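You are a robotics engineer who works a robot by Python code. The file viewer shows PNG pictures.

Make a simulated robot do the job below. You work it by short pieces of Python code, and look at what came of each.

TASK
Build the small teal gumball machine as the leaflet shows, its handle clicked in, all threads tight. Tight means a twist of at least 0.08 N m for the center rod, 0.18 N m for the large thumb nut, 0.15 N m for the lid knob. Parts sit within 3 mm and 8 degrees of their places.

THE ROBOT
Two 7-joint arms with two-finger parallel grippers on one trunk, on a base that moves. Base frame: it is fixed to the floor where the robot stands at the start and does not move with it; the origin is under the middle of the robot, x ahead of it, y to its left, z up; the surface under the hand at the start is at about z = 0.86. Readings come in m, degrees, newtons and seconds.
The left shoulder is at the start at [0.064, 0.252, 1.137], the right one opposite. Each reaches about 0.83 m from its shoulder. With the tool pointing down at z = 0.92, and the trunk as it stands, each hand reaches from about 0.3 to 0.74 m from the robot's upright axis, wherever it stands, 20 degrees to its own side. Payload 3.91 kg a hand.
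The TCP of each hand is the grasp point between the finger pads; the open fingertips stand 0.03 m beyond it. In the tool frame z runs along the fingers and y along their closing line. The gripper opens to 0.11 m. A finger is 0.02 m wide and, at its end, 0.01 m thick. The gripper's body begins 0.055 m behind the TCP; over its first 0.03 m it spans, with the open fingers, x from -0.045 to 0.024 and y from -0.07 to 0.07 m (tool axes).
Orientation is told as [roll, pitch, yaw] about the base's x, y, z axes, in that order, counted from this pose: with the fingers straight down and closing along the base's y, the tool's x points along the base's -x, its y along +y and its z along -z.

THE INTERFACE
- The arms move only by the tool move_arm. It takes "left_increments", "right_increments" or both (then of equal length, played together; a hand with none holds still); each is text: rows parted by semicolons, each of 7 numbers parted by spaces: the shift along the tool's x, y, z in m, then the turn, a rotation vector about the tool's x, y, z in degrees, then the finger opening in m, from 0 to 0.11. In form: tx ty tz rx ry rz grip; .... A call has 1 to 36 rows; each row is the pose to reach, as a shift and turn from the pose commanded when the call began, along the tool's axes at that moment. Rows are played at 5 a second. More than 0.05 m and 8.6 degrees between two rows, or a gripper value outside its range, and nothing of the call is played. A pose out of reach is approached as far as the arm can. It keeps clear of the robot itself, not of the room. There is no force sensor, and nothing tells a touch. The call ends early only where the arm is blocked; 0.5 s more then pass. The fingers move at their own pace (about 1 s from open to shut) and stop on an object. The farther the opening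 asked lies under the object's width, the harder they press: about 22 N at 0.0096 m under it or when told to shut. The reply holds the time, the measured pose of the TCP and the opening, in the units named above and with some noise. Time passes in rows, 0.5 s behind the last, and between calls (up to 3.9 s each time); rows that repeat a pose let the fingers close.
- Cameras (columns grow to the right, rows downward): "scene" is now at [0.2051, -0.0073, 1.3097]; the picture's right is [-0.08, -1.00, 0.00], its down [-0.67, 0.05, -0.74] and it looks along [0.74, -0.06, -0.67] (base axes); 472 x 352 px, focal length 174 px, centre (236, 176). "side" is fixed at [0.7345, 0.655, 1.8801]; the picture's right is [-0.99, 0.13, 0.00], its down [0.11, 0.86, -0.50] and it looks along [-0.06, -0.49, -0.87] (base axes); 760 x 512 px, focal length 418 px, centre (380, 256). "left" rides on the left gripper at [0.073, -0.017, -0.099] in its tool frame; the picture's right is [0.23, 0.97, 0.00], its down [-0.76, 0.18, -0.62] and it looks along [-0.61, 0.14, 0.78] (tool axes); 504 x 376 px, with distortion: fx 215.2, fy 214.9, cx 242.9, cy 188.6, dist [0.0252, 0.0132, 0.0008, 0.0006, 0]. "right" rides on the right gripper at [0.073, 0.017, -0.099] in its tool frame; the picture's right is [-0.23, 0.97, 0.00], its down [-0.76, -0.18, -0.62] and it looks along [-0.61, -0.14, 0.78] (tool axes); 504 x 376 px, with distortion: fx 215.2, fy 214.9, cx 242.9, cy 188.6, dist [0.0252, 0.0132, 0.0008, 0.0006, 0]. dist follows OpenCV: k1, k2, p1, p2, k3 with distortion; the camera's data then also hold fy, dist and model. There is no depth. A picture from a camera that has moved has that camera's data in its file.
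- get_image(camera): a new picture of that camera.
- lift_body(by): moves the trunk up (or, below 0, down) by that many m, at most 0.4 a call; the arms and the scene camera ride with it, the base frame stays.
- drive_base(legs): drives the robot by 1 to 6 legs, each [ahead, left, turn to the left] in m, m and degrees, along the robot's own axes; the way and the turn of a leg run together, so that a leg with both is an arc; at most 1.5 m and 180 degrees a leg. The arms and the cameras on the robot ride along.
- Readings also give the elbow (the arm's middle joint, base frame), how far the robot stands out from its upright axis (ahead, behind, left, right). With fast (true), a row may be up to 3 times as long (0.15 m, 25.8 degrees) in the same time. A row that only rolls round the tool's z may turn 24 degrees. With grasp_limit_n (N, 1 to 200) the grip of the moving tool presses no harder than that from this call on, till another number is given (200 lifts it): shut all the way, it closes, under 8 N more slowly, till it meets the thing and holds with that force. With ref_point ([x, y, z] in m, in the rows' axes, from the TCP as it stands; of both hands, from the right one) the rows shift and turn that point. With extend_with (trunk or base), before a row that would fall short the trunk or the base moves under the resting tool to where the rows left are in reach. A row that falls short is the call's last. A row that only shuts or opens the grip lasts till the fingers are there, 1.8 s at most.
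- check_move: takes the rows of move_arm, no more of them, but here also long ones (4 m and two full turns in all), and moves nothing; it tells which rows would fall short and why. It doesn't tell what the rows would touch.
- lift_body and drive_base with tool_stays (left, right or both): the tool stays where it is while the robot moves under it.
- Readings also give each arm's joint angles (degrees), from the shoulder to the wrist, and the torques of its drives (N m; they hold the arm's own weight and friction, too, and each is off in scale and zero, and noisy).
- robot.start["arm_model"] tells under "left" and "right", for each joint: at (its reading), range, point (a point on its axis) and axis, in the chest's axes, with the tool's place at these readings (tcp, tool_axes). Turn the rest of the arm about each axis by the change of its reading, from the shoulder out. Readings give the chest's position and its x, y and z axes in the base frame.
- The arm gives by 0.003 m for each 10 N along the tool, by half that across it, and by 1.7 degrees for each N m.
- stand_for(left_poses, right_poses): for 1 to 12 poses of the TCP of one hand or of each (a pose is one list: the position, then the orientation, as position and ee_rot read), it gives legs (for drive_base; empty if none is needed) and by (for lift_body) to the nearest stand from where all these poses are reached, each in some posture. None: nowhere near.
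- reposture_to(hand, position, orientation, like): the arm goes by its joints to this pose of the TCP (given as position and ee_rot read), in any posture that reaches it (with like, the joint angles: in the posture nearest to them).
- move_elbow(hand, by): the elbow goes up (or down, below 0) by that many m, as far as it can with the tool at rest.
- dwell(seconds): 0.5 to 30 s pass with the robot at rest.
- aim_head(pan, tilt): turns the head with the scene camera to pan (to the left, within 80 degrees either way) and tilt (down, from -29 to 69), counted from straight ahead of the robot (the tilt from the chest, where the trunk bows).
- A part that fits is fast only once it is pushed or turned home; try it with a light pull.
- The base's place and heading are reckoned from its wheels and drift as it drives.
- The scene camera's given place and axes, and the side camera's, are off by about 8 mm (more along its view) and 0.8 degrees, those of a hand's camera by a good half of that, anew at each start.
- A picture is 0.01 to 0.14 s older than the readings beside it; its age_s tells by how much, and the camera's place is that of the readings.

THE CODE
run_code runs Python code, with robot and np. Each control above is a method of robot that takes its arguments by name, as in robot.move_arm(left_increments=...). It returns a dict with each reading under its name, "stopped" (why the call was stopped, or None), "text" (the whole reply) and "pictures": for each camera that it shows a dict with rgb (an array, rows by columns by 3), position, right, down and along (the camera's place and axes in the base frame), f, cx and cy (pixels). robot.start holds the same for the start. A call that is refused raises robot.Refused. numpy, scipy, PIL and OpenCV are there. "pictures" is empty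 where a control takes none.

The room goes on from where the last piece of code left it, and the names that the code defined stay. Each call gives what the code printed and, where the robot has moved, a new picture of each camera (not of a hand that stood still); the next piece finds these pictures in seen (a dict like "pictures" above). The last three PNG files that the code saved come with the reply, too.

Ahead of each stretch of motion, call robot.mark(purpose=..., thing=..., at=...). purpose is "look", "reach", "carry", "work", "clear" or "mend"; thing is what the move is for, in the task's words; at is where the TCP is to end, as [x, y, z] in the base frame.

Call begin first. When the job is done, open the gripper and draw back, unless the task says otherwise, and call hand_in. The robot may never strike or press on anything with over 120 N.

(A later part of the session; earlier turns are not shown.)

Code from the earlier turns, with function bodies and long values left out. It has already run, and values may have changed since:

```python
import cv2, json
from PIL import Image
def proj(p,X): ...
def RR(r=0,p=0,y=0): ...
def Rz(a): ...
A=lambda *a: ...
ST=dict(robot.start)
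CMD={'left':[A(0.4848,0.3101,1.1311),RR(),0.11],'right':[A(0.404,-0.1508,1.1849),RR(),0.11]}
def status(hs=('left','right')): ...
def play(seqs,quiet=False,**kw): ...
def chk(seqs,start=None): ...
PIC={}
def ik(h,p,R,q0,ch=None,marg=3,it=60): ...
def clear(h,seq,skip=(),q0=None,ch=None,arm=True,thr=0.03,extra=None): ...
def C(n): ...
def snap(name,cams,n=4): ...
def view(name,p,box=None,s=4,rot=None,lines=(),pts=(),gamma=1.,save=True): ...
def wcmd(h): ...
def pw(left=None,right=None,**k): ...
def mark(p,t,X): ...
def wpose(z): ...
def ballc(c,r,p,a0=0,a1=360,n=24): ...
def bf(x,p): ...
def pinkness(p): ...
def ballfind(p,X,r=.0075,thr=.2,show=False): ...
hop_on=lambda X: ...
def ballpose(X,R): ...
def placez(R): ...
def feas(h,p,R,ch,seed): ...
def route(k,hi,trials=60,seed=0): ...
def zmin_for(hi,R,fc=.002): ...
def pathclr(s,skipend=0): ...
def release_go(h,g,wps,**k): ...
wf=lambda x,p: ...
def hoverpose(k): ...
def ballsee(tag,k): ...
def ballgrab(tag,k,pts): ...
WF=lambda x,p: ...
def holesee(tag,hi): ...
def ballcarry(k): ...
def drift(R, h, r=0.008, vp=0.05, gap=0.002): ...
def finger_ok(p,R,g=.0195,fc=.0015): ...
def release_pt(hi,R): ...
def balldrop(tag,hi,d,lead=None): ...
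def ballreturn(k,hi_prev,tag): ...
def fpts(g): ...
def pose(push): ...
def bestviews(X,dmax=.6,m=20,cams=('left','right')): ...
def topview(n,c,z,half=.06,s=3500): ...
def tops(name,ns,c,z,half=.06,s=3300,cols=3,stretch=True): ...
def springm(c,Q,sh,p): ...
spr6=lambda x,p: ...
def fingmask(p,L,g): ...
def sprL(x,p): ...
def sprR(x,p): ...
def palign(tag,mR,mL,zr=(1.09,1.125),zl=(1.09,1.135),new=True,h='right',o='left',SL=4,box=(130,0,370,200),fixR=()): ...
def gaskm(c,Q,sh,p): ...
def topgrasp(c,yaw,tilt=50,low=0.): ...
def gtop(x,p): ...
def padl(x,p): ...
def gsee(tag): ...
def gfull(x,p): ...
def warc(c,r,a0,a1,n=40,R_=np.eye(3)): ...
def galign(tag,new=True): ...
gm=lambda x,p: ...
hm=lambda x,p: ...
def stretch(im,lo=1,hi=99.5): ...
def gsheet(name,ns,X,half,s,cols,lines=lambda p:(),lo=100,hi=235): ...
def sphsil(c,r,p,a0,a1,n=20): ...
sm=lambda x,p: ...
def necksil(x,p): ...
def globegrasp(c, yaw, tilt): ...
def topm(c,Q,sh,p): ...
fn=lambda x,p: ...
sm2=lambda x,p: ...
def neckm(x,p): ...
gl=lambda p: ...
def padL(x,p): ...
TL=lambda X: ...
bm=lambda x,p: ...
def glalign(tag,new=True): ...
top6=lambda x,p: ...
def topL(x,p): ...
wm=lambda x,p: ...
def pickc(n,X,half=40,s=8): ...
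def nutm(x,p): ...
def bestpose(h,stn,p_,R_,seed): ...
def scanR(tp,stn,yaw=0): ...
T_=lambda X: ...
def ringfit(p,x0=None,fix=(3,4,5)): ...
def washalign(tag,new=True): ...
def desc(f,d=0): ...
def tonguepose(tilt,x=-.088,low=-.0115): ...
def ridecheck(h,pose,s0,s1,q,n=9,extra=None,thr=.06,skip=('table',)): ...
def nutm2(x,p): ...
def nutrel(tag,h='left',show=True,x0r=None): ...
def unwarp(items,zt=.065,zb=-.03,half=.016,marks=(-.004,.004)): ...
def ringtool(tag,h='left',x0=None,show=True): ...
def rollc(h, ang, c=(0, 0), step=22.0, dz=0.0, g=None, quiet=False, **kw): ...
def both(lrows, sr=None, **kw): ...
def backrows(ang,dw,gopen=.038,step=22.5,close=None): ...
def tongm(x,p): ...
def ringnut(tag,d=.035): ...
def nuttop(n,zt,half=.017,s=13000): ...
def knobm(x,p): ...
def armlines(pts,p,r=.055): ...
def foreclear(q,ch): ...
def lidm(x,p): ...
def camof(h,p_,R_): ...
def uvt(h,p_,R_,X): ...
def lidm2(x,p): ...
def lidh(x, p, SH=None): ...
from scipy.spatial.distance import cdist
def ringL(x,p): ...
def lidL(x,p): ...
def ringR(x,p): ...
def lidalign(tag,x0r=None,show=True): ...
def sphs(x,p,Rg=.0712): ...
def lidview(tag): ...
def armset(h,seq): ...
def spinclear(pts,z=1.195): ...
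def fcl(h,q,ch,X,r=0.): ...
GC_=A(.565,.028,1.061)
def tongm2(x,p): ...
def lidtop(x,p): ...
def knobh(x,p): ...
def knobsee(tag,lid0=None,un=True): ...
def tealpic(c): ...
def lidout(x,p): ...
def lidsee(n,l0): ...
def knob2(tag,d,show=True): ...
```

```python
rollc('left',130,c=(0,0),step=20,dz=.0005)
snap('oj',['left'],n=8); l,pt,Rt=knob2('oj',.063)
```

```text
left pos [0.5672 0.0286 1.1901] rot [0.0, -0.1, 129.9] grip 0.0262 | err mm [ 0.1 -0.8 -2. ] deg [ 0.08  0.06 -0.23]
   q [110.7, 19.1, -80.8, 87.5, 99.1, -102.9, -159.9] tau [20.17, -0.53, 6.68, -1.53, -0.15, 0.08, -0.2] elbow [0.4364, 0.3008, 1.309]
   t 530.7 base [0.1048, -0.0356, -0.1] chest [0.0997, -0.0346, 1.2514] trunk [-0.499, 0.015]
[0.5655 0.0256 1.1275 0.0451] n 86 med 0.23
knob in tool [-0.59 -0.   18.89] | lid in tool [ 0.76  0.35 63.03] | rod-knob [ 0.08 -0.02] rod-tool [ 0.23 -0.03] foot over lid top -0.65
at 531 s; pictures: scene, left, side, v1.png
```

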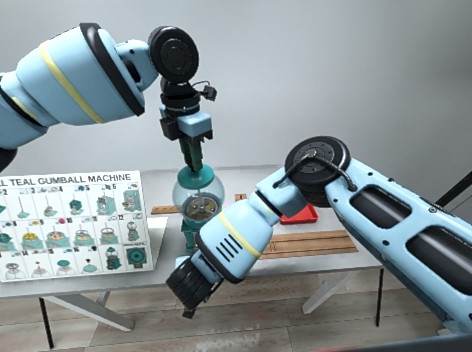

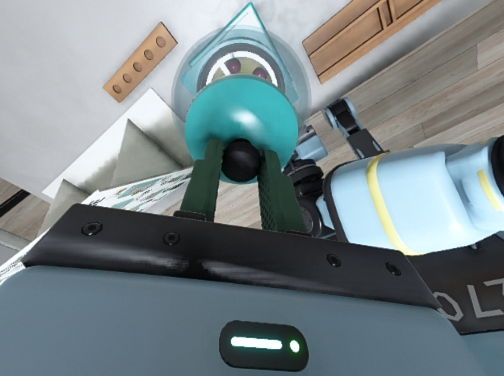

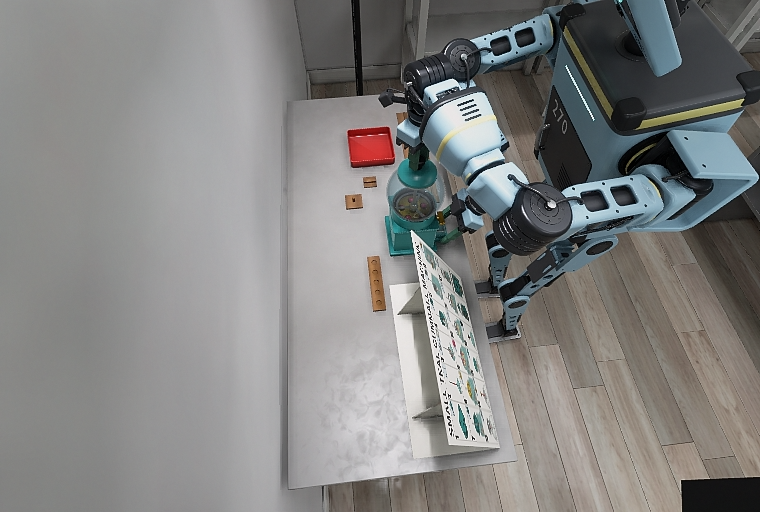

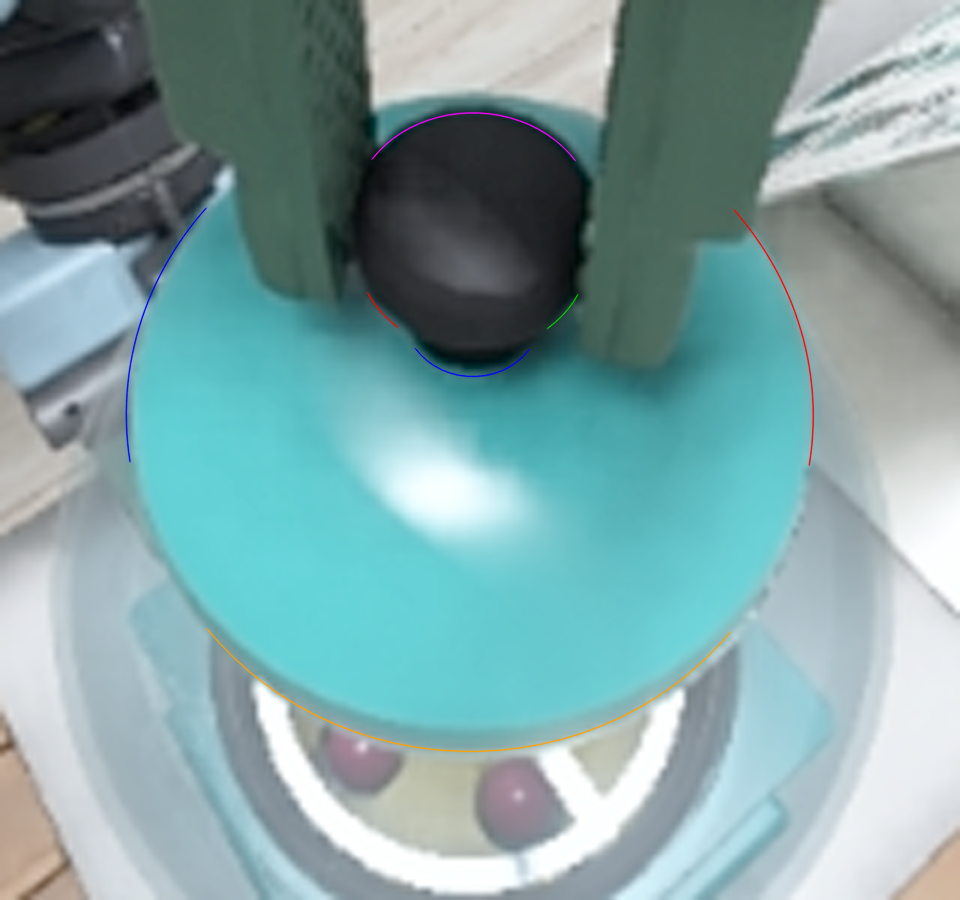

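```python
both(backrows(-330,(0,0,0),gopen=.037,close=.014))
rollc('left',170,c=(0,0),step=18,dz=.0004)
snap('ok',['left'],n=8); l,pt,Rt=knob2('ok',.063)
```

```text
left pos [0.5672 0.0284 1.1901] rot [0.2, -0.2, 100.3] grip 0.0262 | err mm [ 0.1 -1.  -2. ] deg [0.16 0.23 0.17]
   q [129.9, 17.5, -107.9, 87.1, 118.5, -84.3, 163.9] tau [19.75, 0.98, 5.92, -3.98, -0.46, 0.14, -0.16] elbow [0.4066, 0.2916, 1.3972]
   t 535.1 base [0.1048, -0.0356, -0.1] chest [0.0993, -0.0346, 1.2516] trunk [-0.499, 0.015]
left pos [0.5671 0.0296 1.1906] rot [-0.1, 0.1, -70.1] grip 0.0261 | err mm [ 0.   0.2 -1.1] deg [ 0.06  0.13 -0.23]
   q [117.5, 19.8, -89.7, 87.8, 105.4, -96.5, -1.2] tau [20.19, 0.02, 6.87, -2.58, -0.19, -0.08, -0.21] elbow [0.4286, 0.3069, 1.3376]
   t 537.7 base [0.1049, -0.0356, -0.1] chest [0.0996, -0.0341, 1.251] trunk [-0.499, 0.015]
[0.5656 0.0264 1.1261 0.0451] n 88 med 0.16
knob in tool [-0.65 -0.08 18.88] | lid in tool [-0.59 -0.08 63.71] | rod-knob [ 0.18 -0.13] rod-tool [0.05 0.01] foot over lid top 0.03
at 538 s; pictures: scene, left, side, v1.png
```

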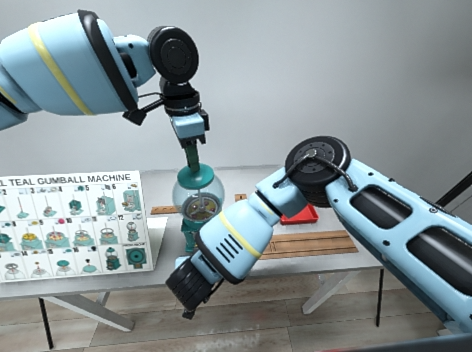

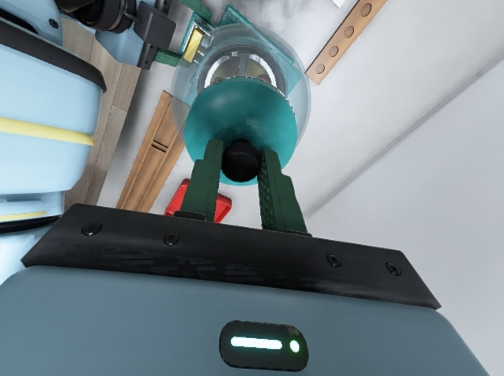

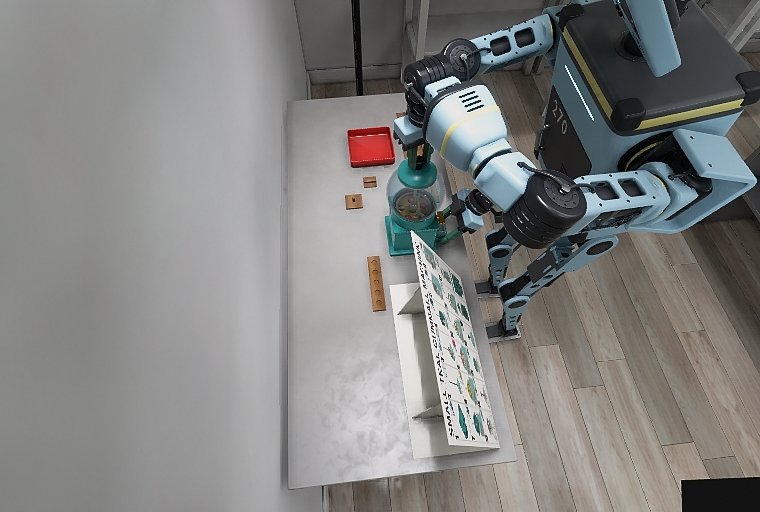

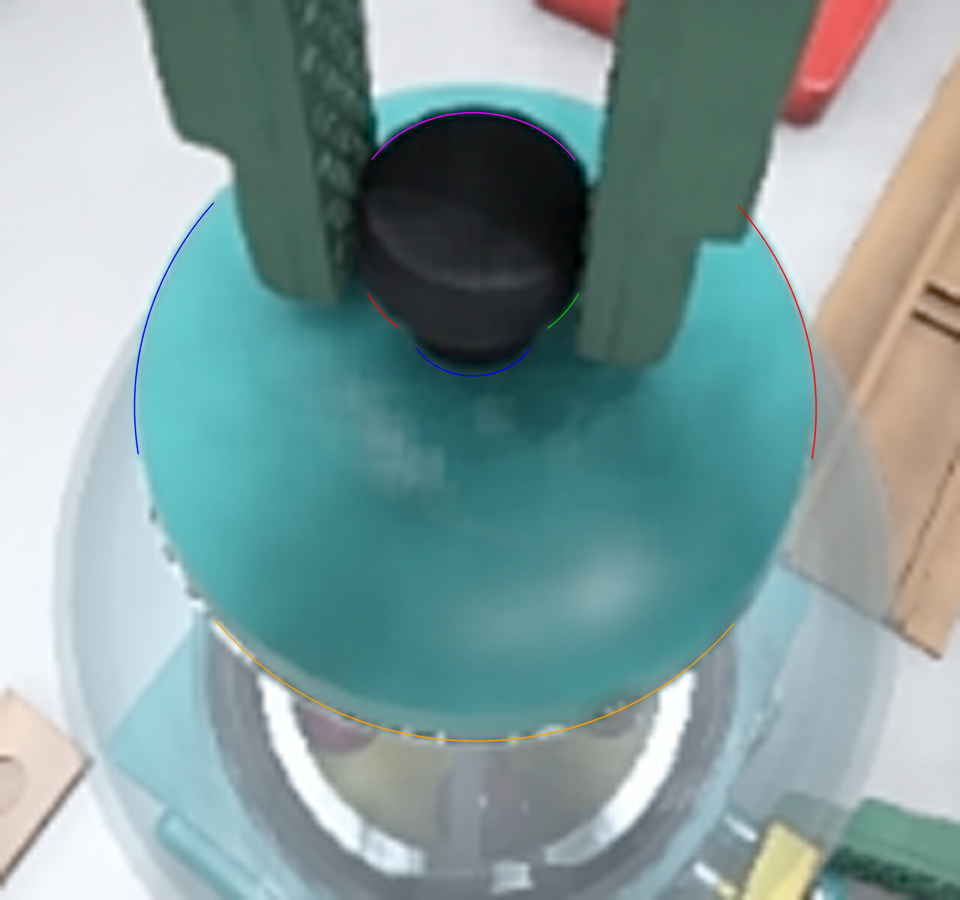

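```python
rollc('left',150,c=(0,0),step=18,dz=.0004)
snap('ol',['left'],n=8); l,pt,Rt=knob2('ol',.062)
```

```text
left pos [0.5673 0.028  1.1912] rot [-0.2, -0.1, 140.4] grip 0.0262 | err mm [ 0.2 -1.4 -0.1] deg [ 0.22 -0.05  0.27]
   q [110.4, 19.0, -80.4, 87.4, 98.7, -103.2, -149.5] tau [20.17, -1.0, 6.81, -1.04, -0.08, -0.15, -0.45] elbow [0.4385, 0.3003, 1.3044]
   t 540.0 base [0.1048, -0.0356, -0.1] chest [0.1004, -0.0349, 1.2512] trunk [-0.499, 0.015]
[0.5658 0.0263 1.1263 0.0451] n 87 med 0.18
knob in tool [-0.83 -0.02 18.89] | lid in tool [ 0.08  0.39 63.75] | rod-knob [-0.33  0.41] rod-tool [-0.17  0.43] foot over lid top 0.07
at 540 s; pictures: scene, left, side, v1.png
```

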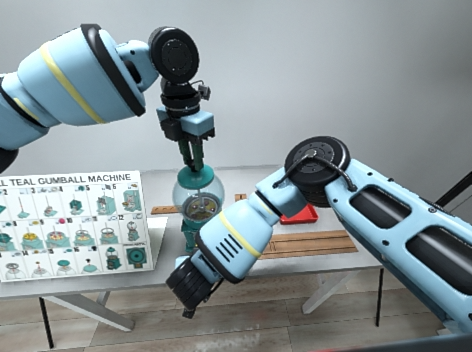

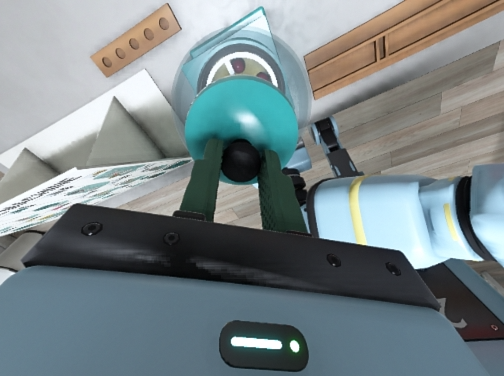

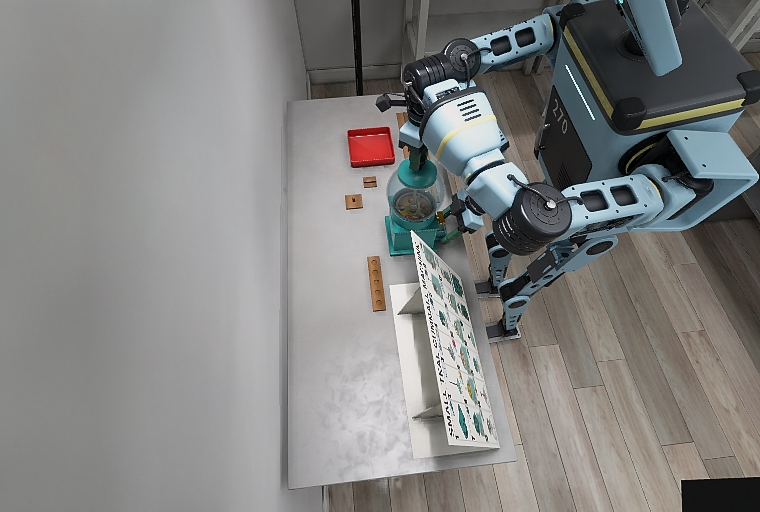

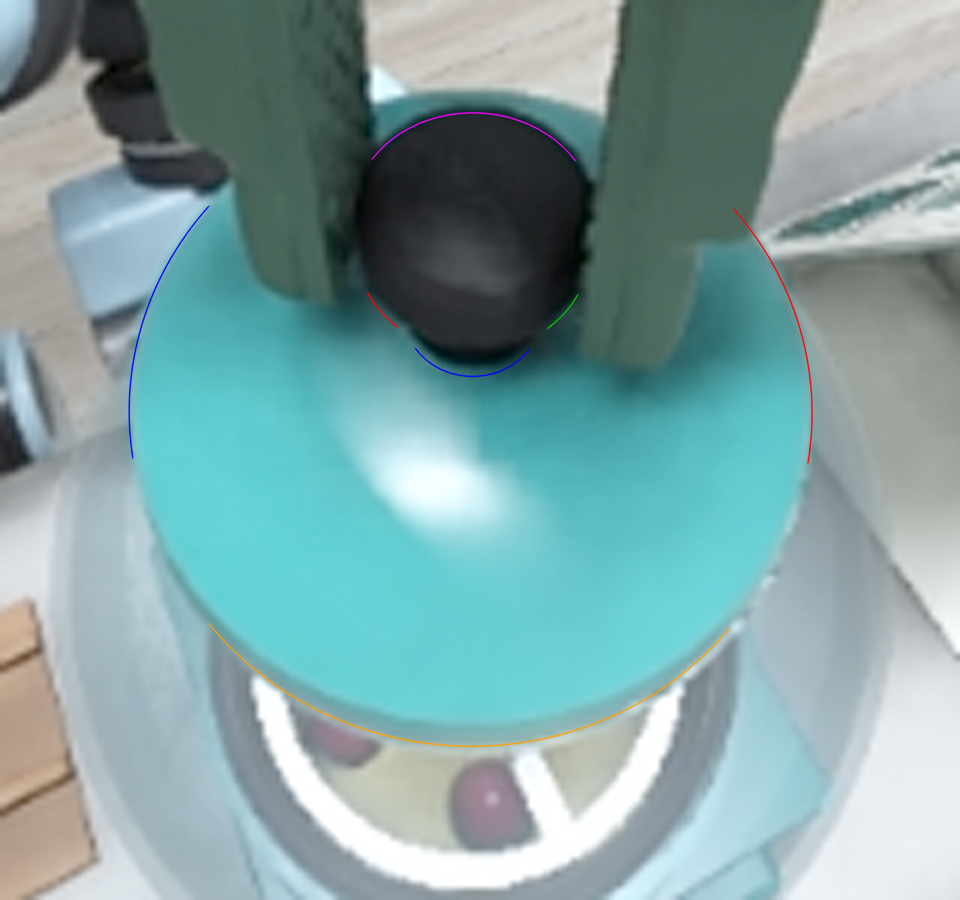

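```python
rollc('left',14,c=(0,0),step=7); status(['right'])
snap('om',['left','right'],n=6); l,pt,Rt=knob2('om',.063,show=False)
a=view('t',C('oa_right'),(150,90,350,240),s=3,rot=True,gamma=.7,save=False); b=view('t',C('om_right'),(150,90,350,240),s=3,rot=True,gamma=.7,save=False)
Image.fromarray(np.concatenate([a,b],1)).save('v3.png')
```

```text
left pos [0.567  0.0281 1.1912] rot [0.0, -0.2, 126.4] grip 0.0262 | err mm [-0.1 -1.3 -0.1] deg [0.16 0.12 0.27]
   q [110.9, 19.2, -80.5, 87.6, 99.1, -103.0, -163.3] tau [20.87, 0.84, 6.49, -0.98, -0.24, -0.46, -0.39] elbow [0.4391, 0.2996, 1.3067]
   t 540.7 base [0.1048, -0.0356, -0.1] chest [0.1005, -0.0336, 1.2501] trunk [-0.499, 0.015]
right pos [0.4635 0.0294 0.8937] rot [0.0, -35.0, -0.4] grip 0.0639 | err mm [ 0.3 -1.9 -1.6] deg [ 0.   -0.    0.07]
   q [100.5, -9.7, -125.6, 104.4, -132.1, 76.3, -48.8] tau [12.06, -1.36, 6.91, 1.81, -0.06, -0.11, 0.11] elbow [0.4463, -0.2048, 1.2268]
   t 540.7 base [0.1048, -0.0356, -0.1] chest [0.1005, -0.0336, 1.2501] trunk [-0.499, 0.015]
[0.5651 0.0251 1.1253 0.0451] n 86 med 0.26
knob in tool [-0.85 -0.03 18.89] | lid in tool [ 0.06  0.18 63.59] | rod-knob [-0.26  0.55] rod-tool [-0.11  0.49] foot over lid top -0.1
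at 541 s; pictures: scene, left, side, v3.png
```

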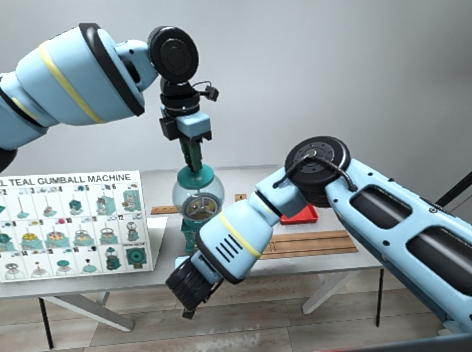

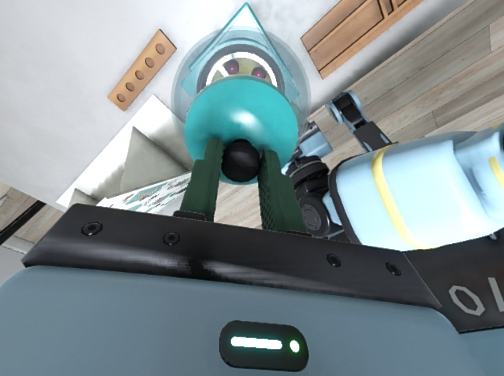

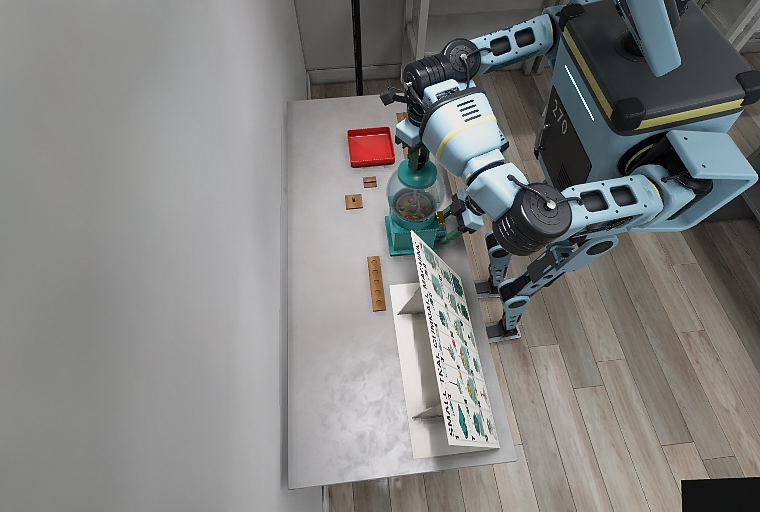

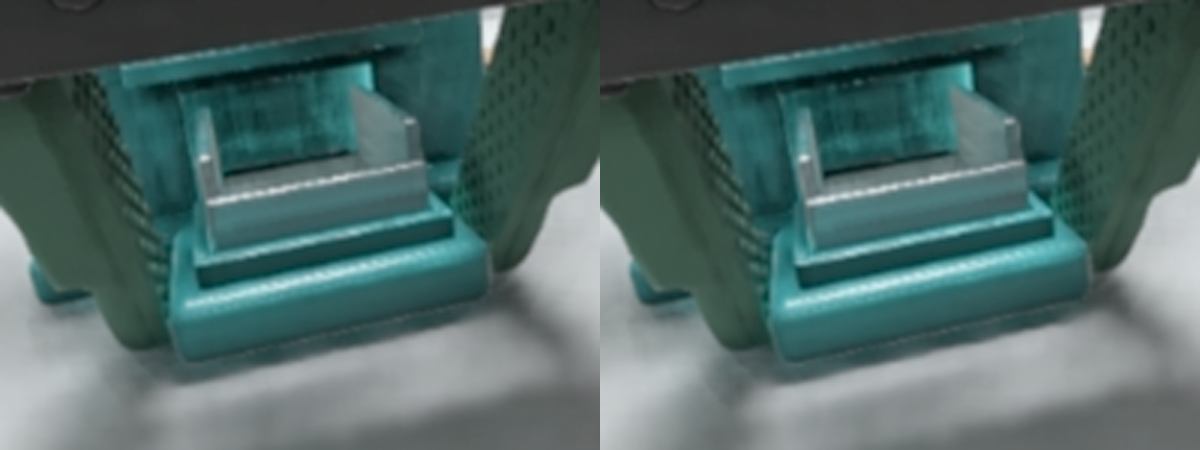

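```python
pl,Rl2=wcmd('left'); pr,Rr=wcmd('right')
st0={'left':[CMD['left'][0],CMD['left'][1],.045],'right':[CMD['right'][0],CMD['right'][1],.084]}
wl=[(pl+A(0,0,.035),Rz(8)@Rl2,.05,.015),(A(.53,.10,1.26),Rz(35)@Rl2,.06,.025),(A(.47,.22,1.26),Rz(65)@Rl2,.06,.025)]
wr=[(pr-Rr[:,2]*.045,Rr,.085,.015),(A(.39,-.03,1.0),RR(0,-40,10),.085,.025),(A(.38,-.13,1.06),RR(0,-48,28),.085,.025)]
s=pw(left=wl,right=wr,start=st0); s={h:[tuple(st0[h])]+s[h] for h in s}; print(len(s['left']),chk(s)); clear('left',s['left'],thr=.05); clear('right',s['right'],thr=.035)
La,Ra=armset('left',s['left']),armset('right',s['right'])
print([round(1e3*min(cdist(a[0],b[0]).min(),cdist(a[1],b[0]).min()-.055,cdist(a[0],b[1]).min()-.055,cdist(a[1],b[1]).min()-.11)) for a,b in zip(La,Ra)])
```

```text
15 right hand would fall short: row 11, 12, 13, 14, 15 (row 11: joint 4 at its end (1 is at the shoulder); short by 0.009 m and 1.0 degrees; no clear posture reaches the last pose from here; it does with the base -0.1 m ahead and 0.0 to the left; with extend_with the robot looks for a place from which the rows are in reach)
left 15 rows; near: {'finger-rod': (19, 0), 'finger-lid': (34, 0), 'finger-topring': (34, 0), 'finger-globe': (37, 0)} q [ 121.   53.  -78.  113.  114. -111. -104.]
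right 15 rows; near: {'ik-err': (-85, 14), 'finger-table': (6, 0), 'finger-base': (12, 0), 'finger-chute': (19, 0), 'finger-mbody': (22, 0), 'body-handle': (25, 0), 'finger-handle': (30, 4), 'body-guide': (33, 0), 'finger-guide': (33, 1)} q [ 156.   -8. -144.  141. -146.   35.  -32.]
[111, 112, 115, 120, 128, 140, 156, 175, 196, 220, 230, 231, 238, 256, 265]
at 541 s; pictures: scene, side
```

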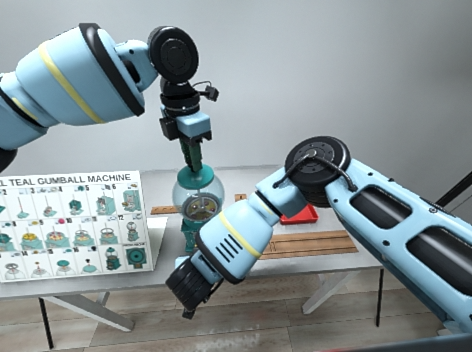

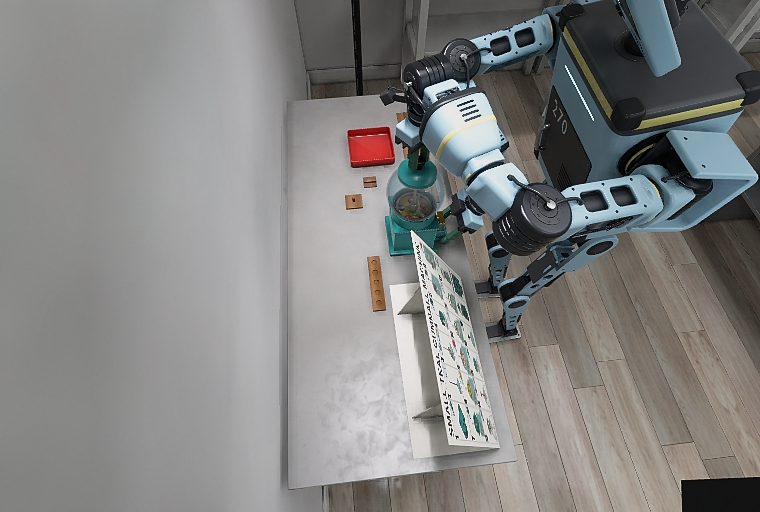

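```python
wl=[(pl+A(0,0,.035),Rz(8)@Rl2,.05,.015),(A(.545,.09,1.25),Rz(30)@Rl2,.06,.025),(A(.51,.19,1.25),Rz(55)@Rl2,.06,.025)]
wr=[(pr-Rr[:,2]*.045,Rr,.085,.015),(A(.405,-.01,.98),RR(0,-32,10),.085,.025),(A(.42,-.11,1.01),RR(0,-25,35),.085,.025)]
s=pw(left=wl,right=wr,start=st0); s={h:[tuple(st0[h])]+s[h] for h in s}; print(len(s['left']),chk(s)); clear('left',s['left'],thr=.05); q=clear('right',s['right'],thr=.035)
q=np.array(ST['right_joint angles']); w_=[]
for p_,R_,g_ in s['right']: q,e,pts=ik('right',p_,R_,q,None); w_.append(round(fcl('right',q,None,GC_,.0712)*1e3))
print(w_)
```

```text
13 every row is in reach
left 13 rows; near: {'finger-rod': (19, 0), 'finger-lid': (34, 0), 'finger-topring': (34, 0), 'finger-globe': (37, 0)} q [ 119.   46.  -79.  105.  109. -109. -115.]
right 13 rows; near: {'finger-table': (6, 0), 'finger-base': (12, 0), 'finger-chute': (19, 0), 'finger-mbody': (22, 0), 'body-handle': (25, 0), 'finger-handle': (30, 4), 'body-guide': (33, 0), 'finger-guide': (33, 1)} q [ 126.   24. -128.  140. -127.   53.  -87.]
[51, 53, 59, 67, 79, 94, 113, 129, 144, 164, 189, 210, 218]
at 541 s; pictures: scene, side
```

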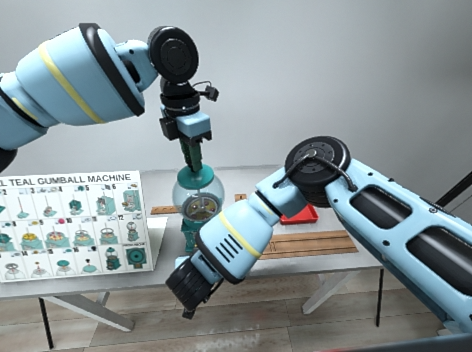

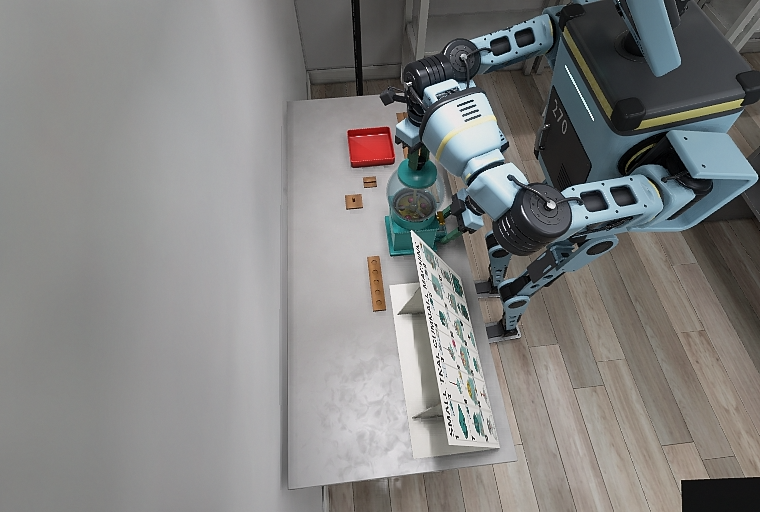

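```python
mark('clear','gumball machine',wl[-1][0]); play(s)
snap('z0',['scene','side','left','right'],n=8)
c=C('z0_scene'); u=proj(c,A(.55,.028,1.02)); a=view('t',c,(u[0]-45,u[1]-70,u[0]+45,u[1]+60),s=7,save=False)
c=C('z0_side'); u=proj(c,A(.55,.028,1.02)); b=view('t',c,(u[0]-50,u[1]-65,u[0]+50,u[1]+65),s=7,save=False)
Image.fromarray(np.concatenate([a[:905],b[:905]],1)).save('v1.png')
view('v2',C('z0_right'),(0,0,504,280),s=2,rot=True)
c=C('o8_left'); view('v3',c,(195,10,504,180),s=4,rot=True)
```

```text
left pos [0.5092 0.1939 1.2508] rot [0.1, 0.2, -178.9] grip 0.0594 | err mm [-1.2  0.9  0.8] deg [-0.1  -0.2  -0.03]
   q [124.7, 46.6, -86.1, 105.6, 111.8, -105.3, -116.4] tau [16.14, -3.41, 6.01, -2.68, -0.03, -0.14, -0.18] elbow [0.35, 0.4372, 1.3451]
right pos [ 0.4225 -0.1077  1.0081] rot [0.1, -25.1, 35.1] grip 0.0841 | err mm [ 1.4 -0.5 -1.9] deg [ 0.13 -0.03  0.01]
   q [125.3, 24.5, -128.3, 140.0, -127.0, 52.9, -87.0] tau [12.32, -0.2, 5.77, 0.65, -0.46, -0.21, 0.03] elbow [0.4137, -0.4043, 1.3574]
   t 544.1 base [0.1048, -0.0356, -0.1] chest [0.1013, -0.0337, 1.2498] trunk [-0.499, 0.015]
at 544 s; pictures: scene, right, left, side, v1.png, v2.png, v3.png
```

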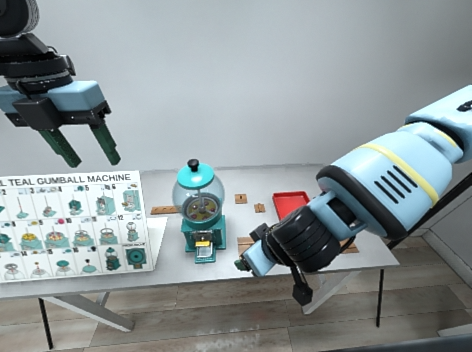

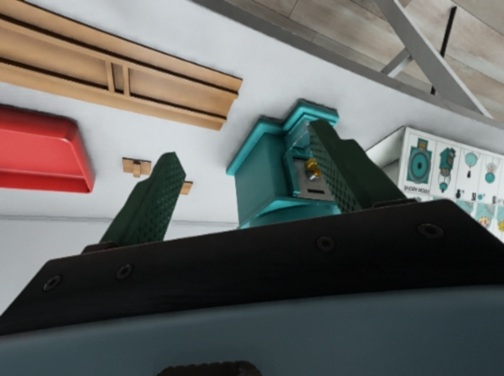

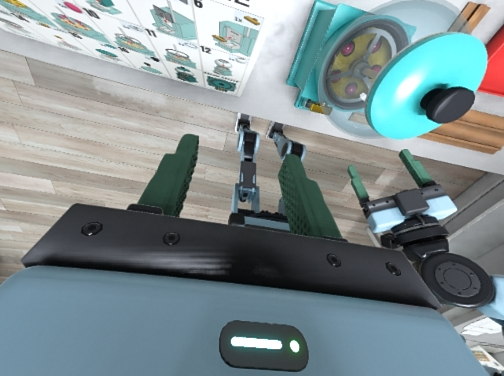

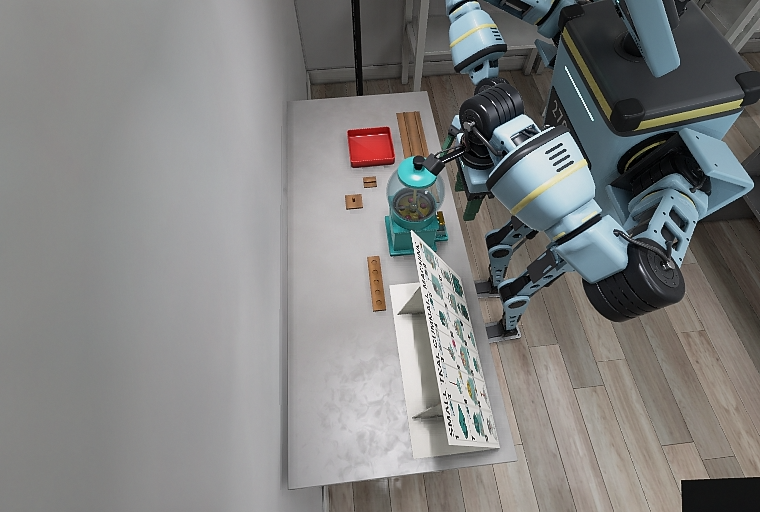

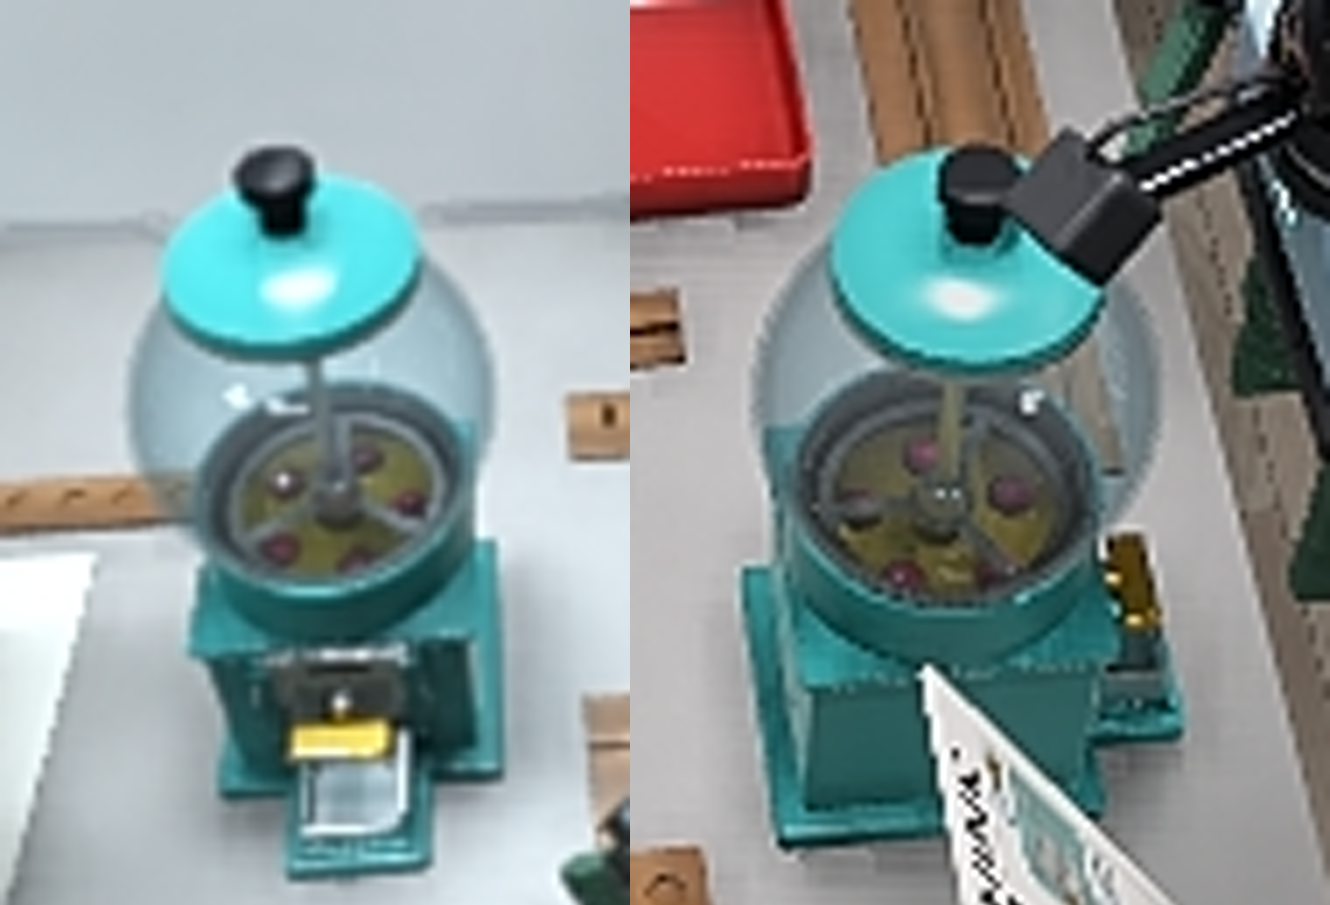

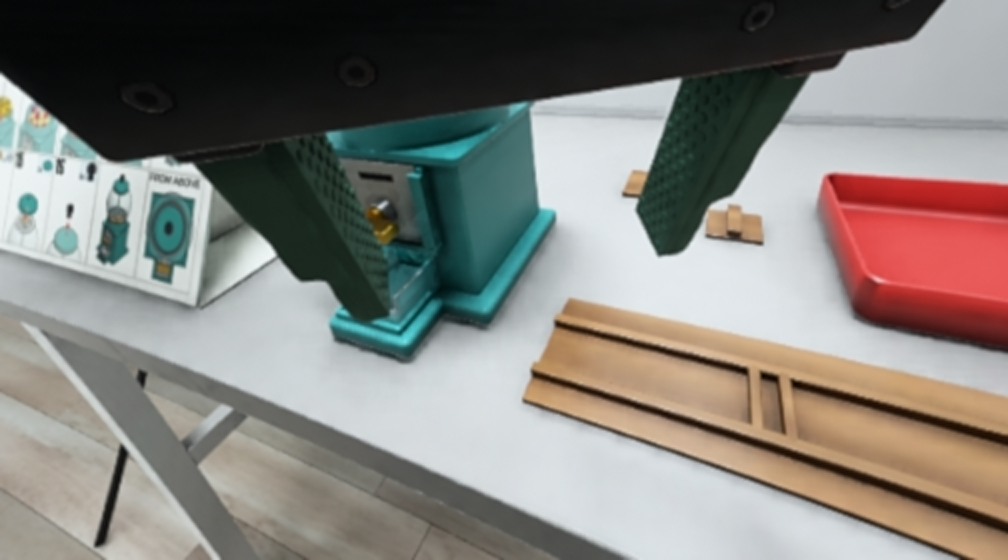

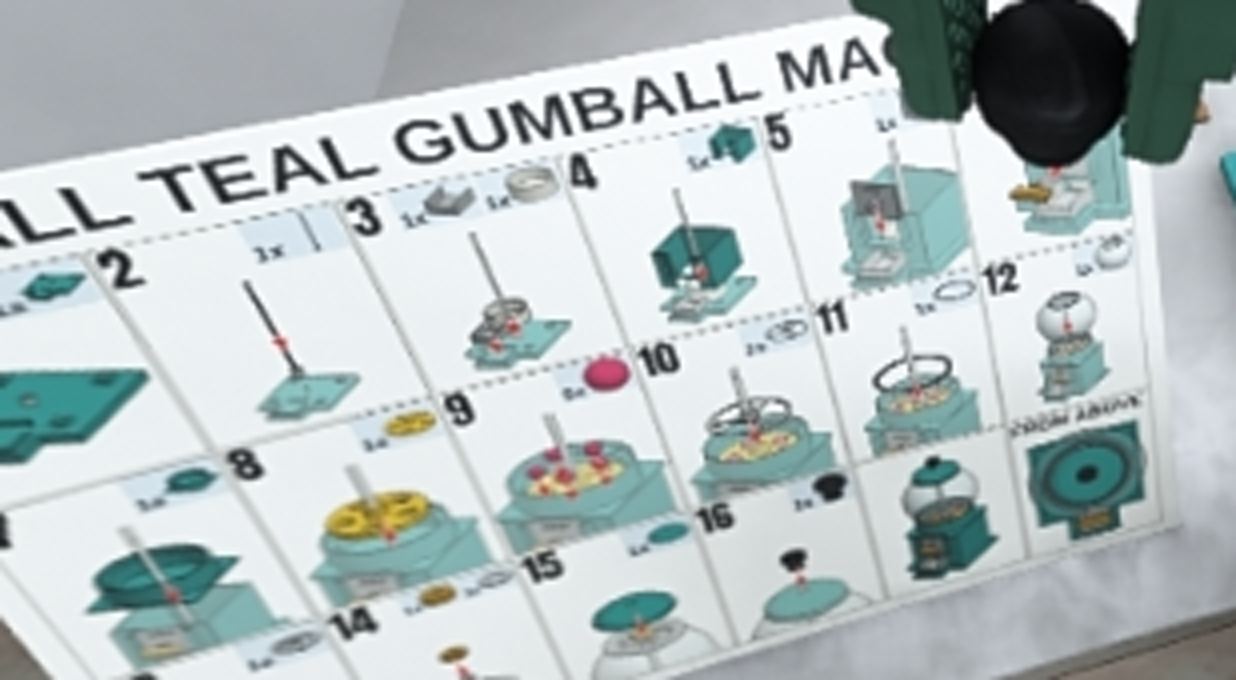

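```python
status()
s0=robot.start['pictures']['side']['rgb'] if 'side' in robot.start.get('pictures',{}) else PIC['s0_side']['rgb']
s1=robot.get_image(camera='side')['pictures']['side']['rgb']
crop=lambda im:cv2.resize(np.asarray(im).astype(np.uint8)[80:500,275:525],None,fx=2.2,fy=2.2,interpolation=cv2.INTER_CUBIC)
Image.fromarray(np.concatenate([crop(s0),crop(s1)],1)).save('v1.png')
view('v2',C('z0_left'),(275,0,504,160),s=5,rot=True)
```

```text
left pos [0.5092 0.1939 1.2508] rot [0.1, 0.2, -178.9] grip 0.0594 | err mm [-1.2  0.9  0.8] deg [-0.1  -0.2  -0.03]
   q [124.7, 46.6, -86.1, 105.6, 111.8, -105.3, -116.4] tau [16.14, -3.41, 6.01, -2.68, -0.03, -0.14, -0.18] elbow [0.35, 0.4372, 1.3451]
right pos [ 0.4225 -0.1077  1.0081] rot [0.1, -25.1, 35.1] grip 0.0841 | err mm [ 1.4 -0.5 -1.9] deg [ 0.13 -0.03  0.01]
   q [125.3, 24.5, -128.3, 140.0, -127.0, 52.9, -87.0] tau [12.32, -0.2, 5.77, 0.65, -0.46, -0.21, 0.03] elbow [0.4137, -0.4043, 1.3574]
   t 544.1 base [0.1048, -0.0356, -0.1] chest [0.1013, -0.0337, 1.2498] trunk [-0.499, 0.015]
at 544 s; pictures: v1.png, v2.png
```

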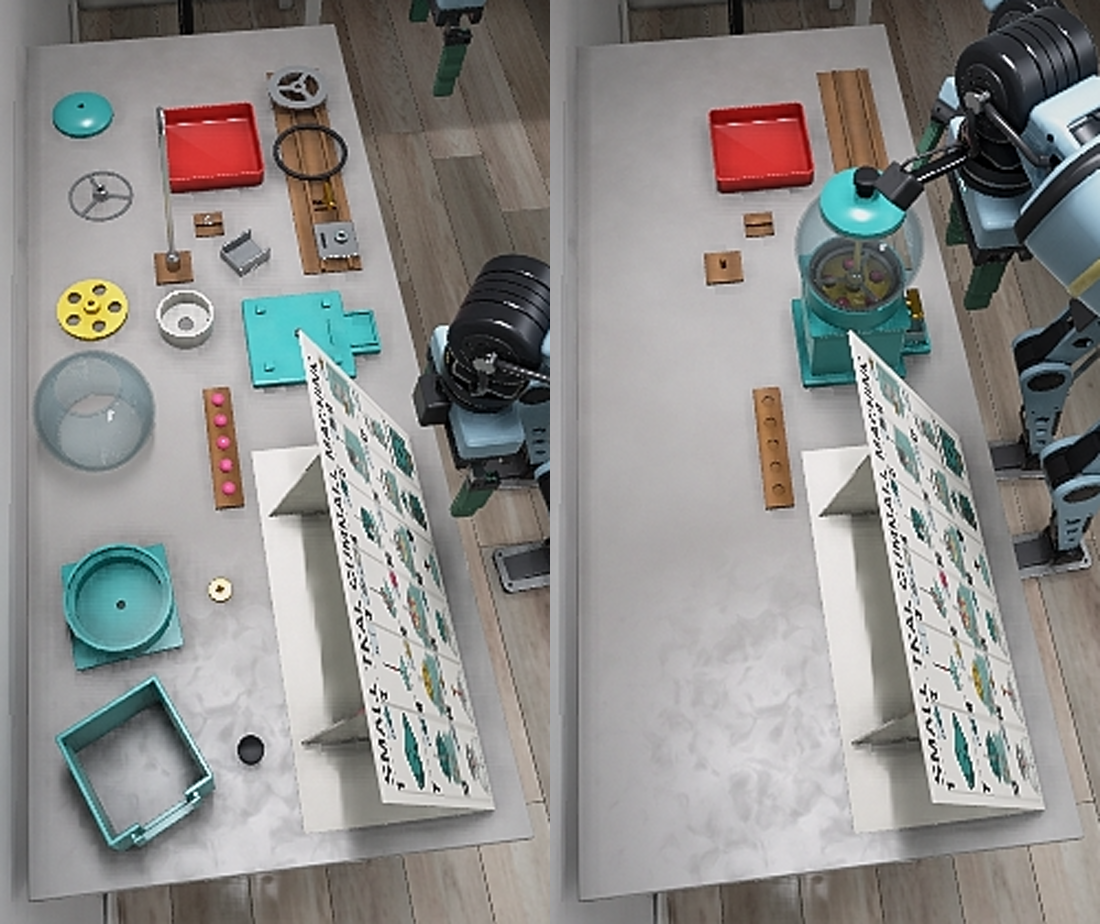

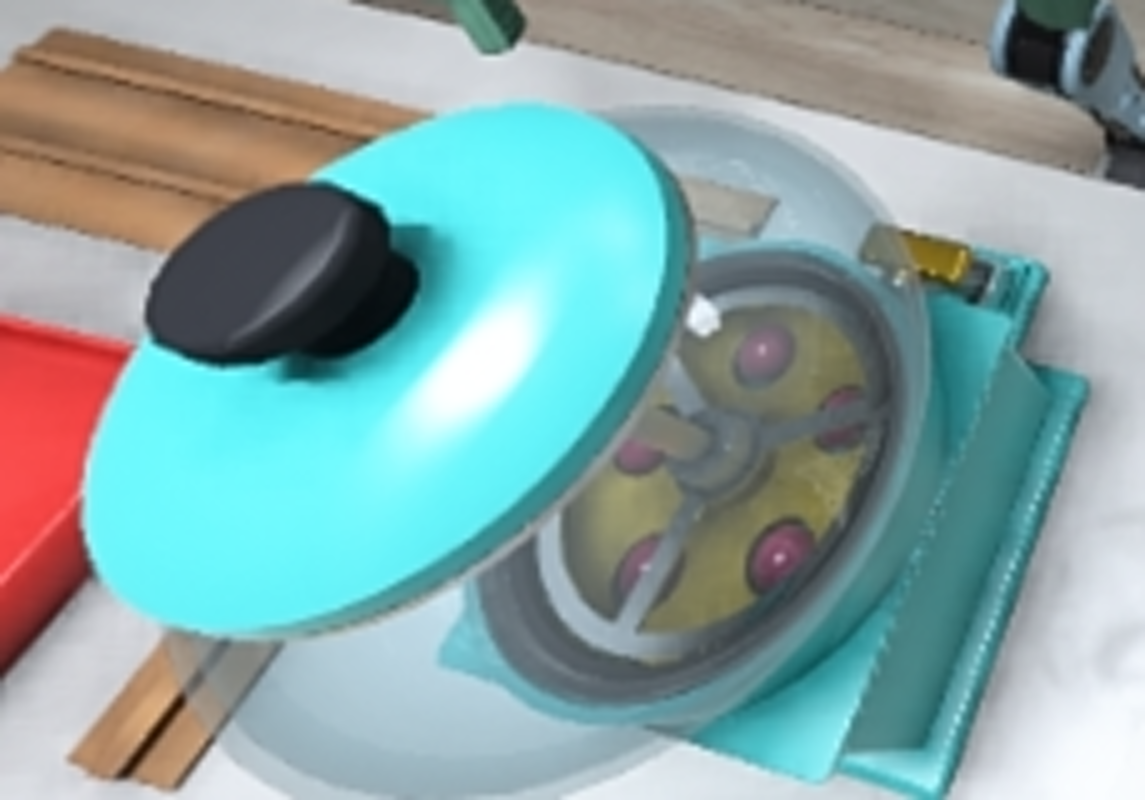

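Request:
hand_in()

```text
Handed in.
```

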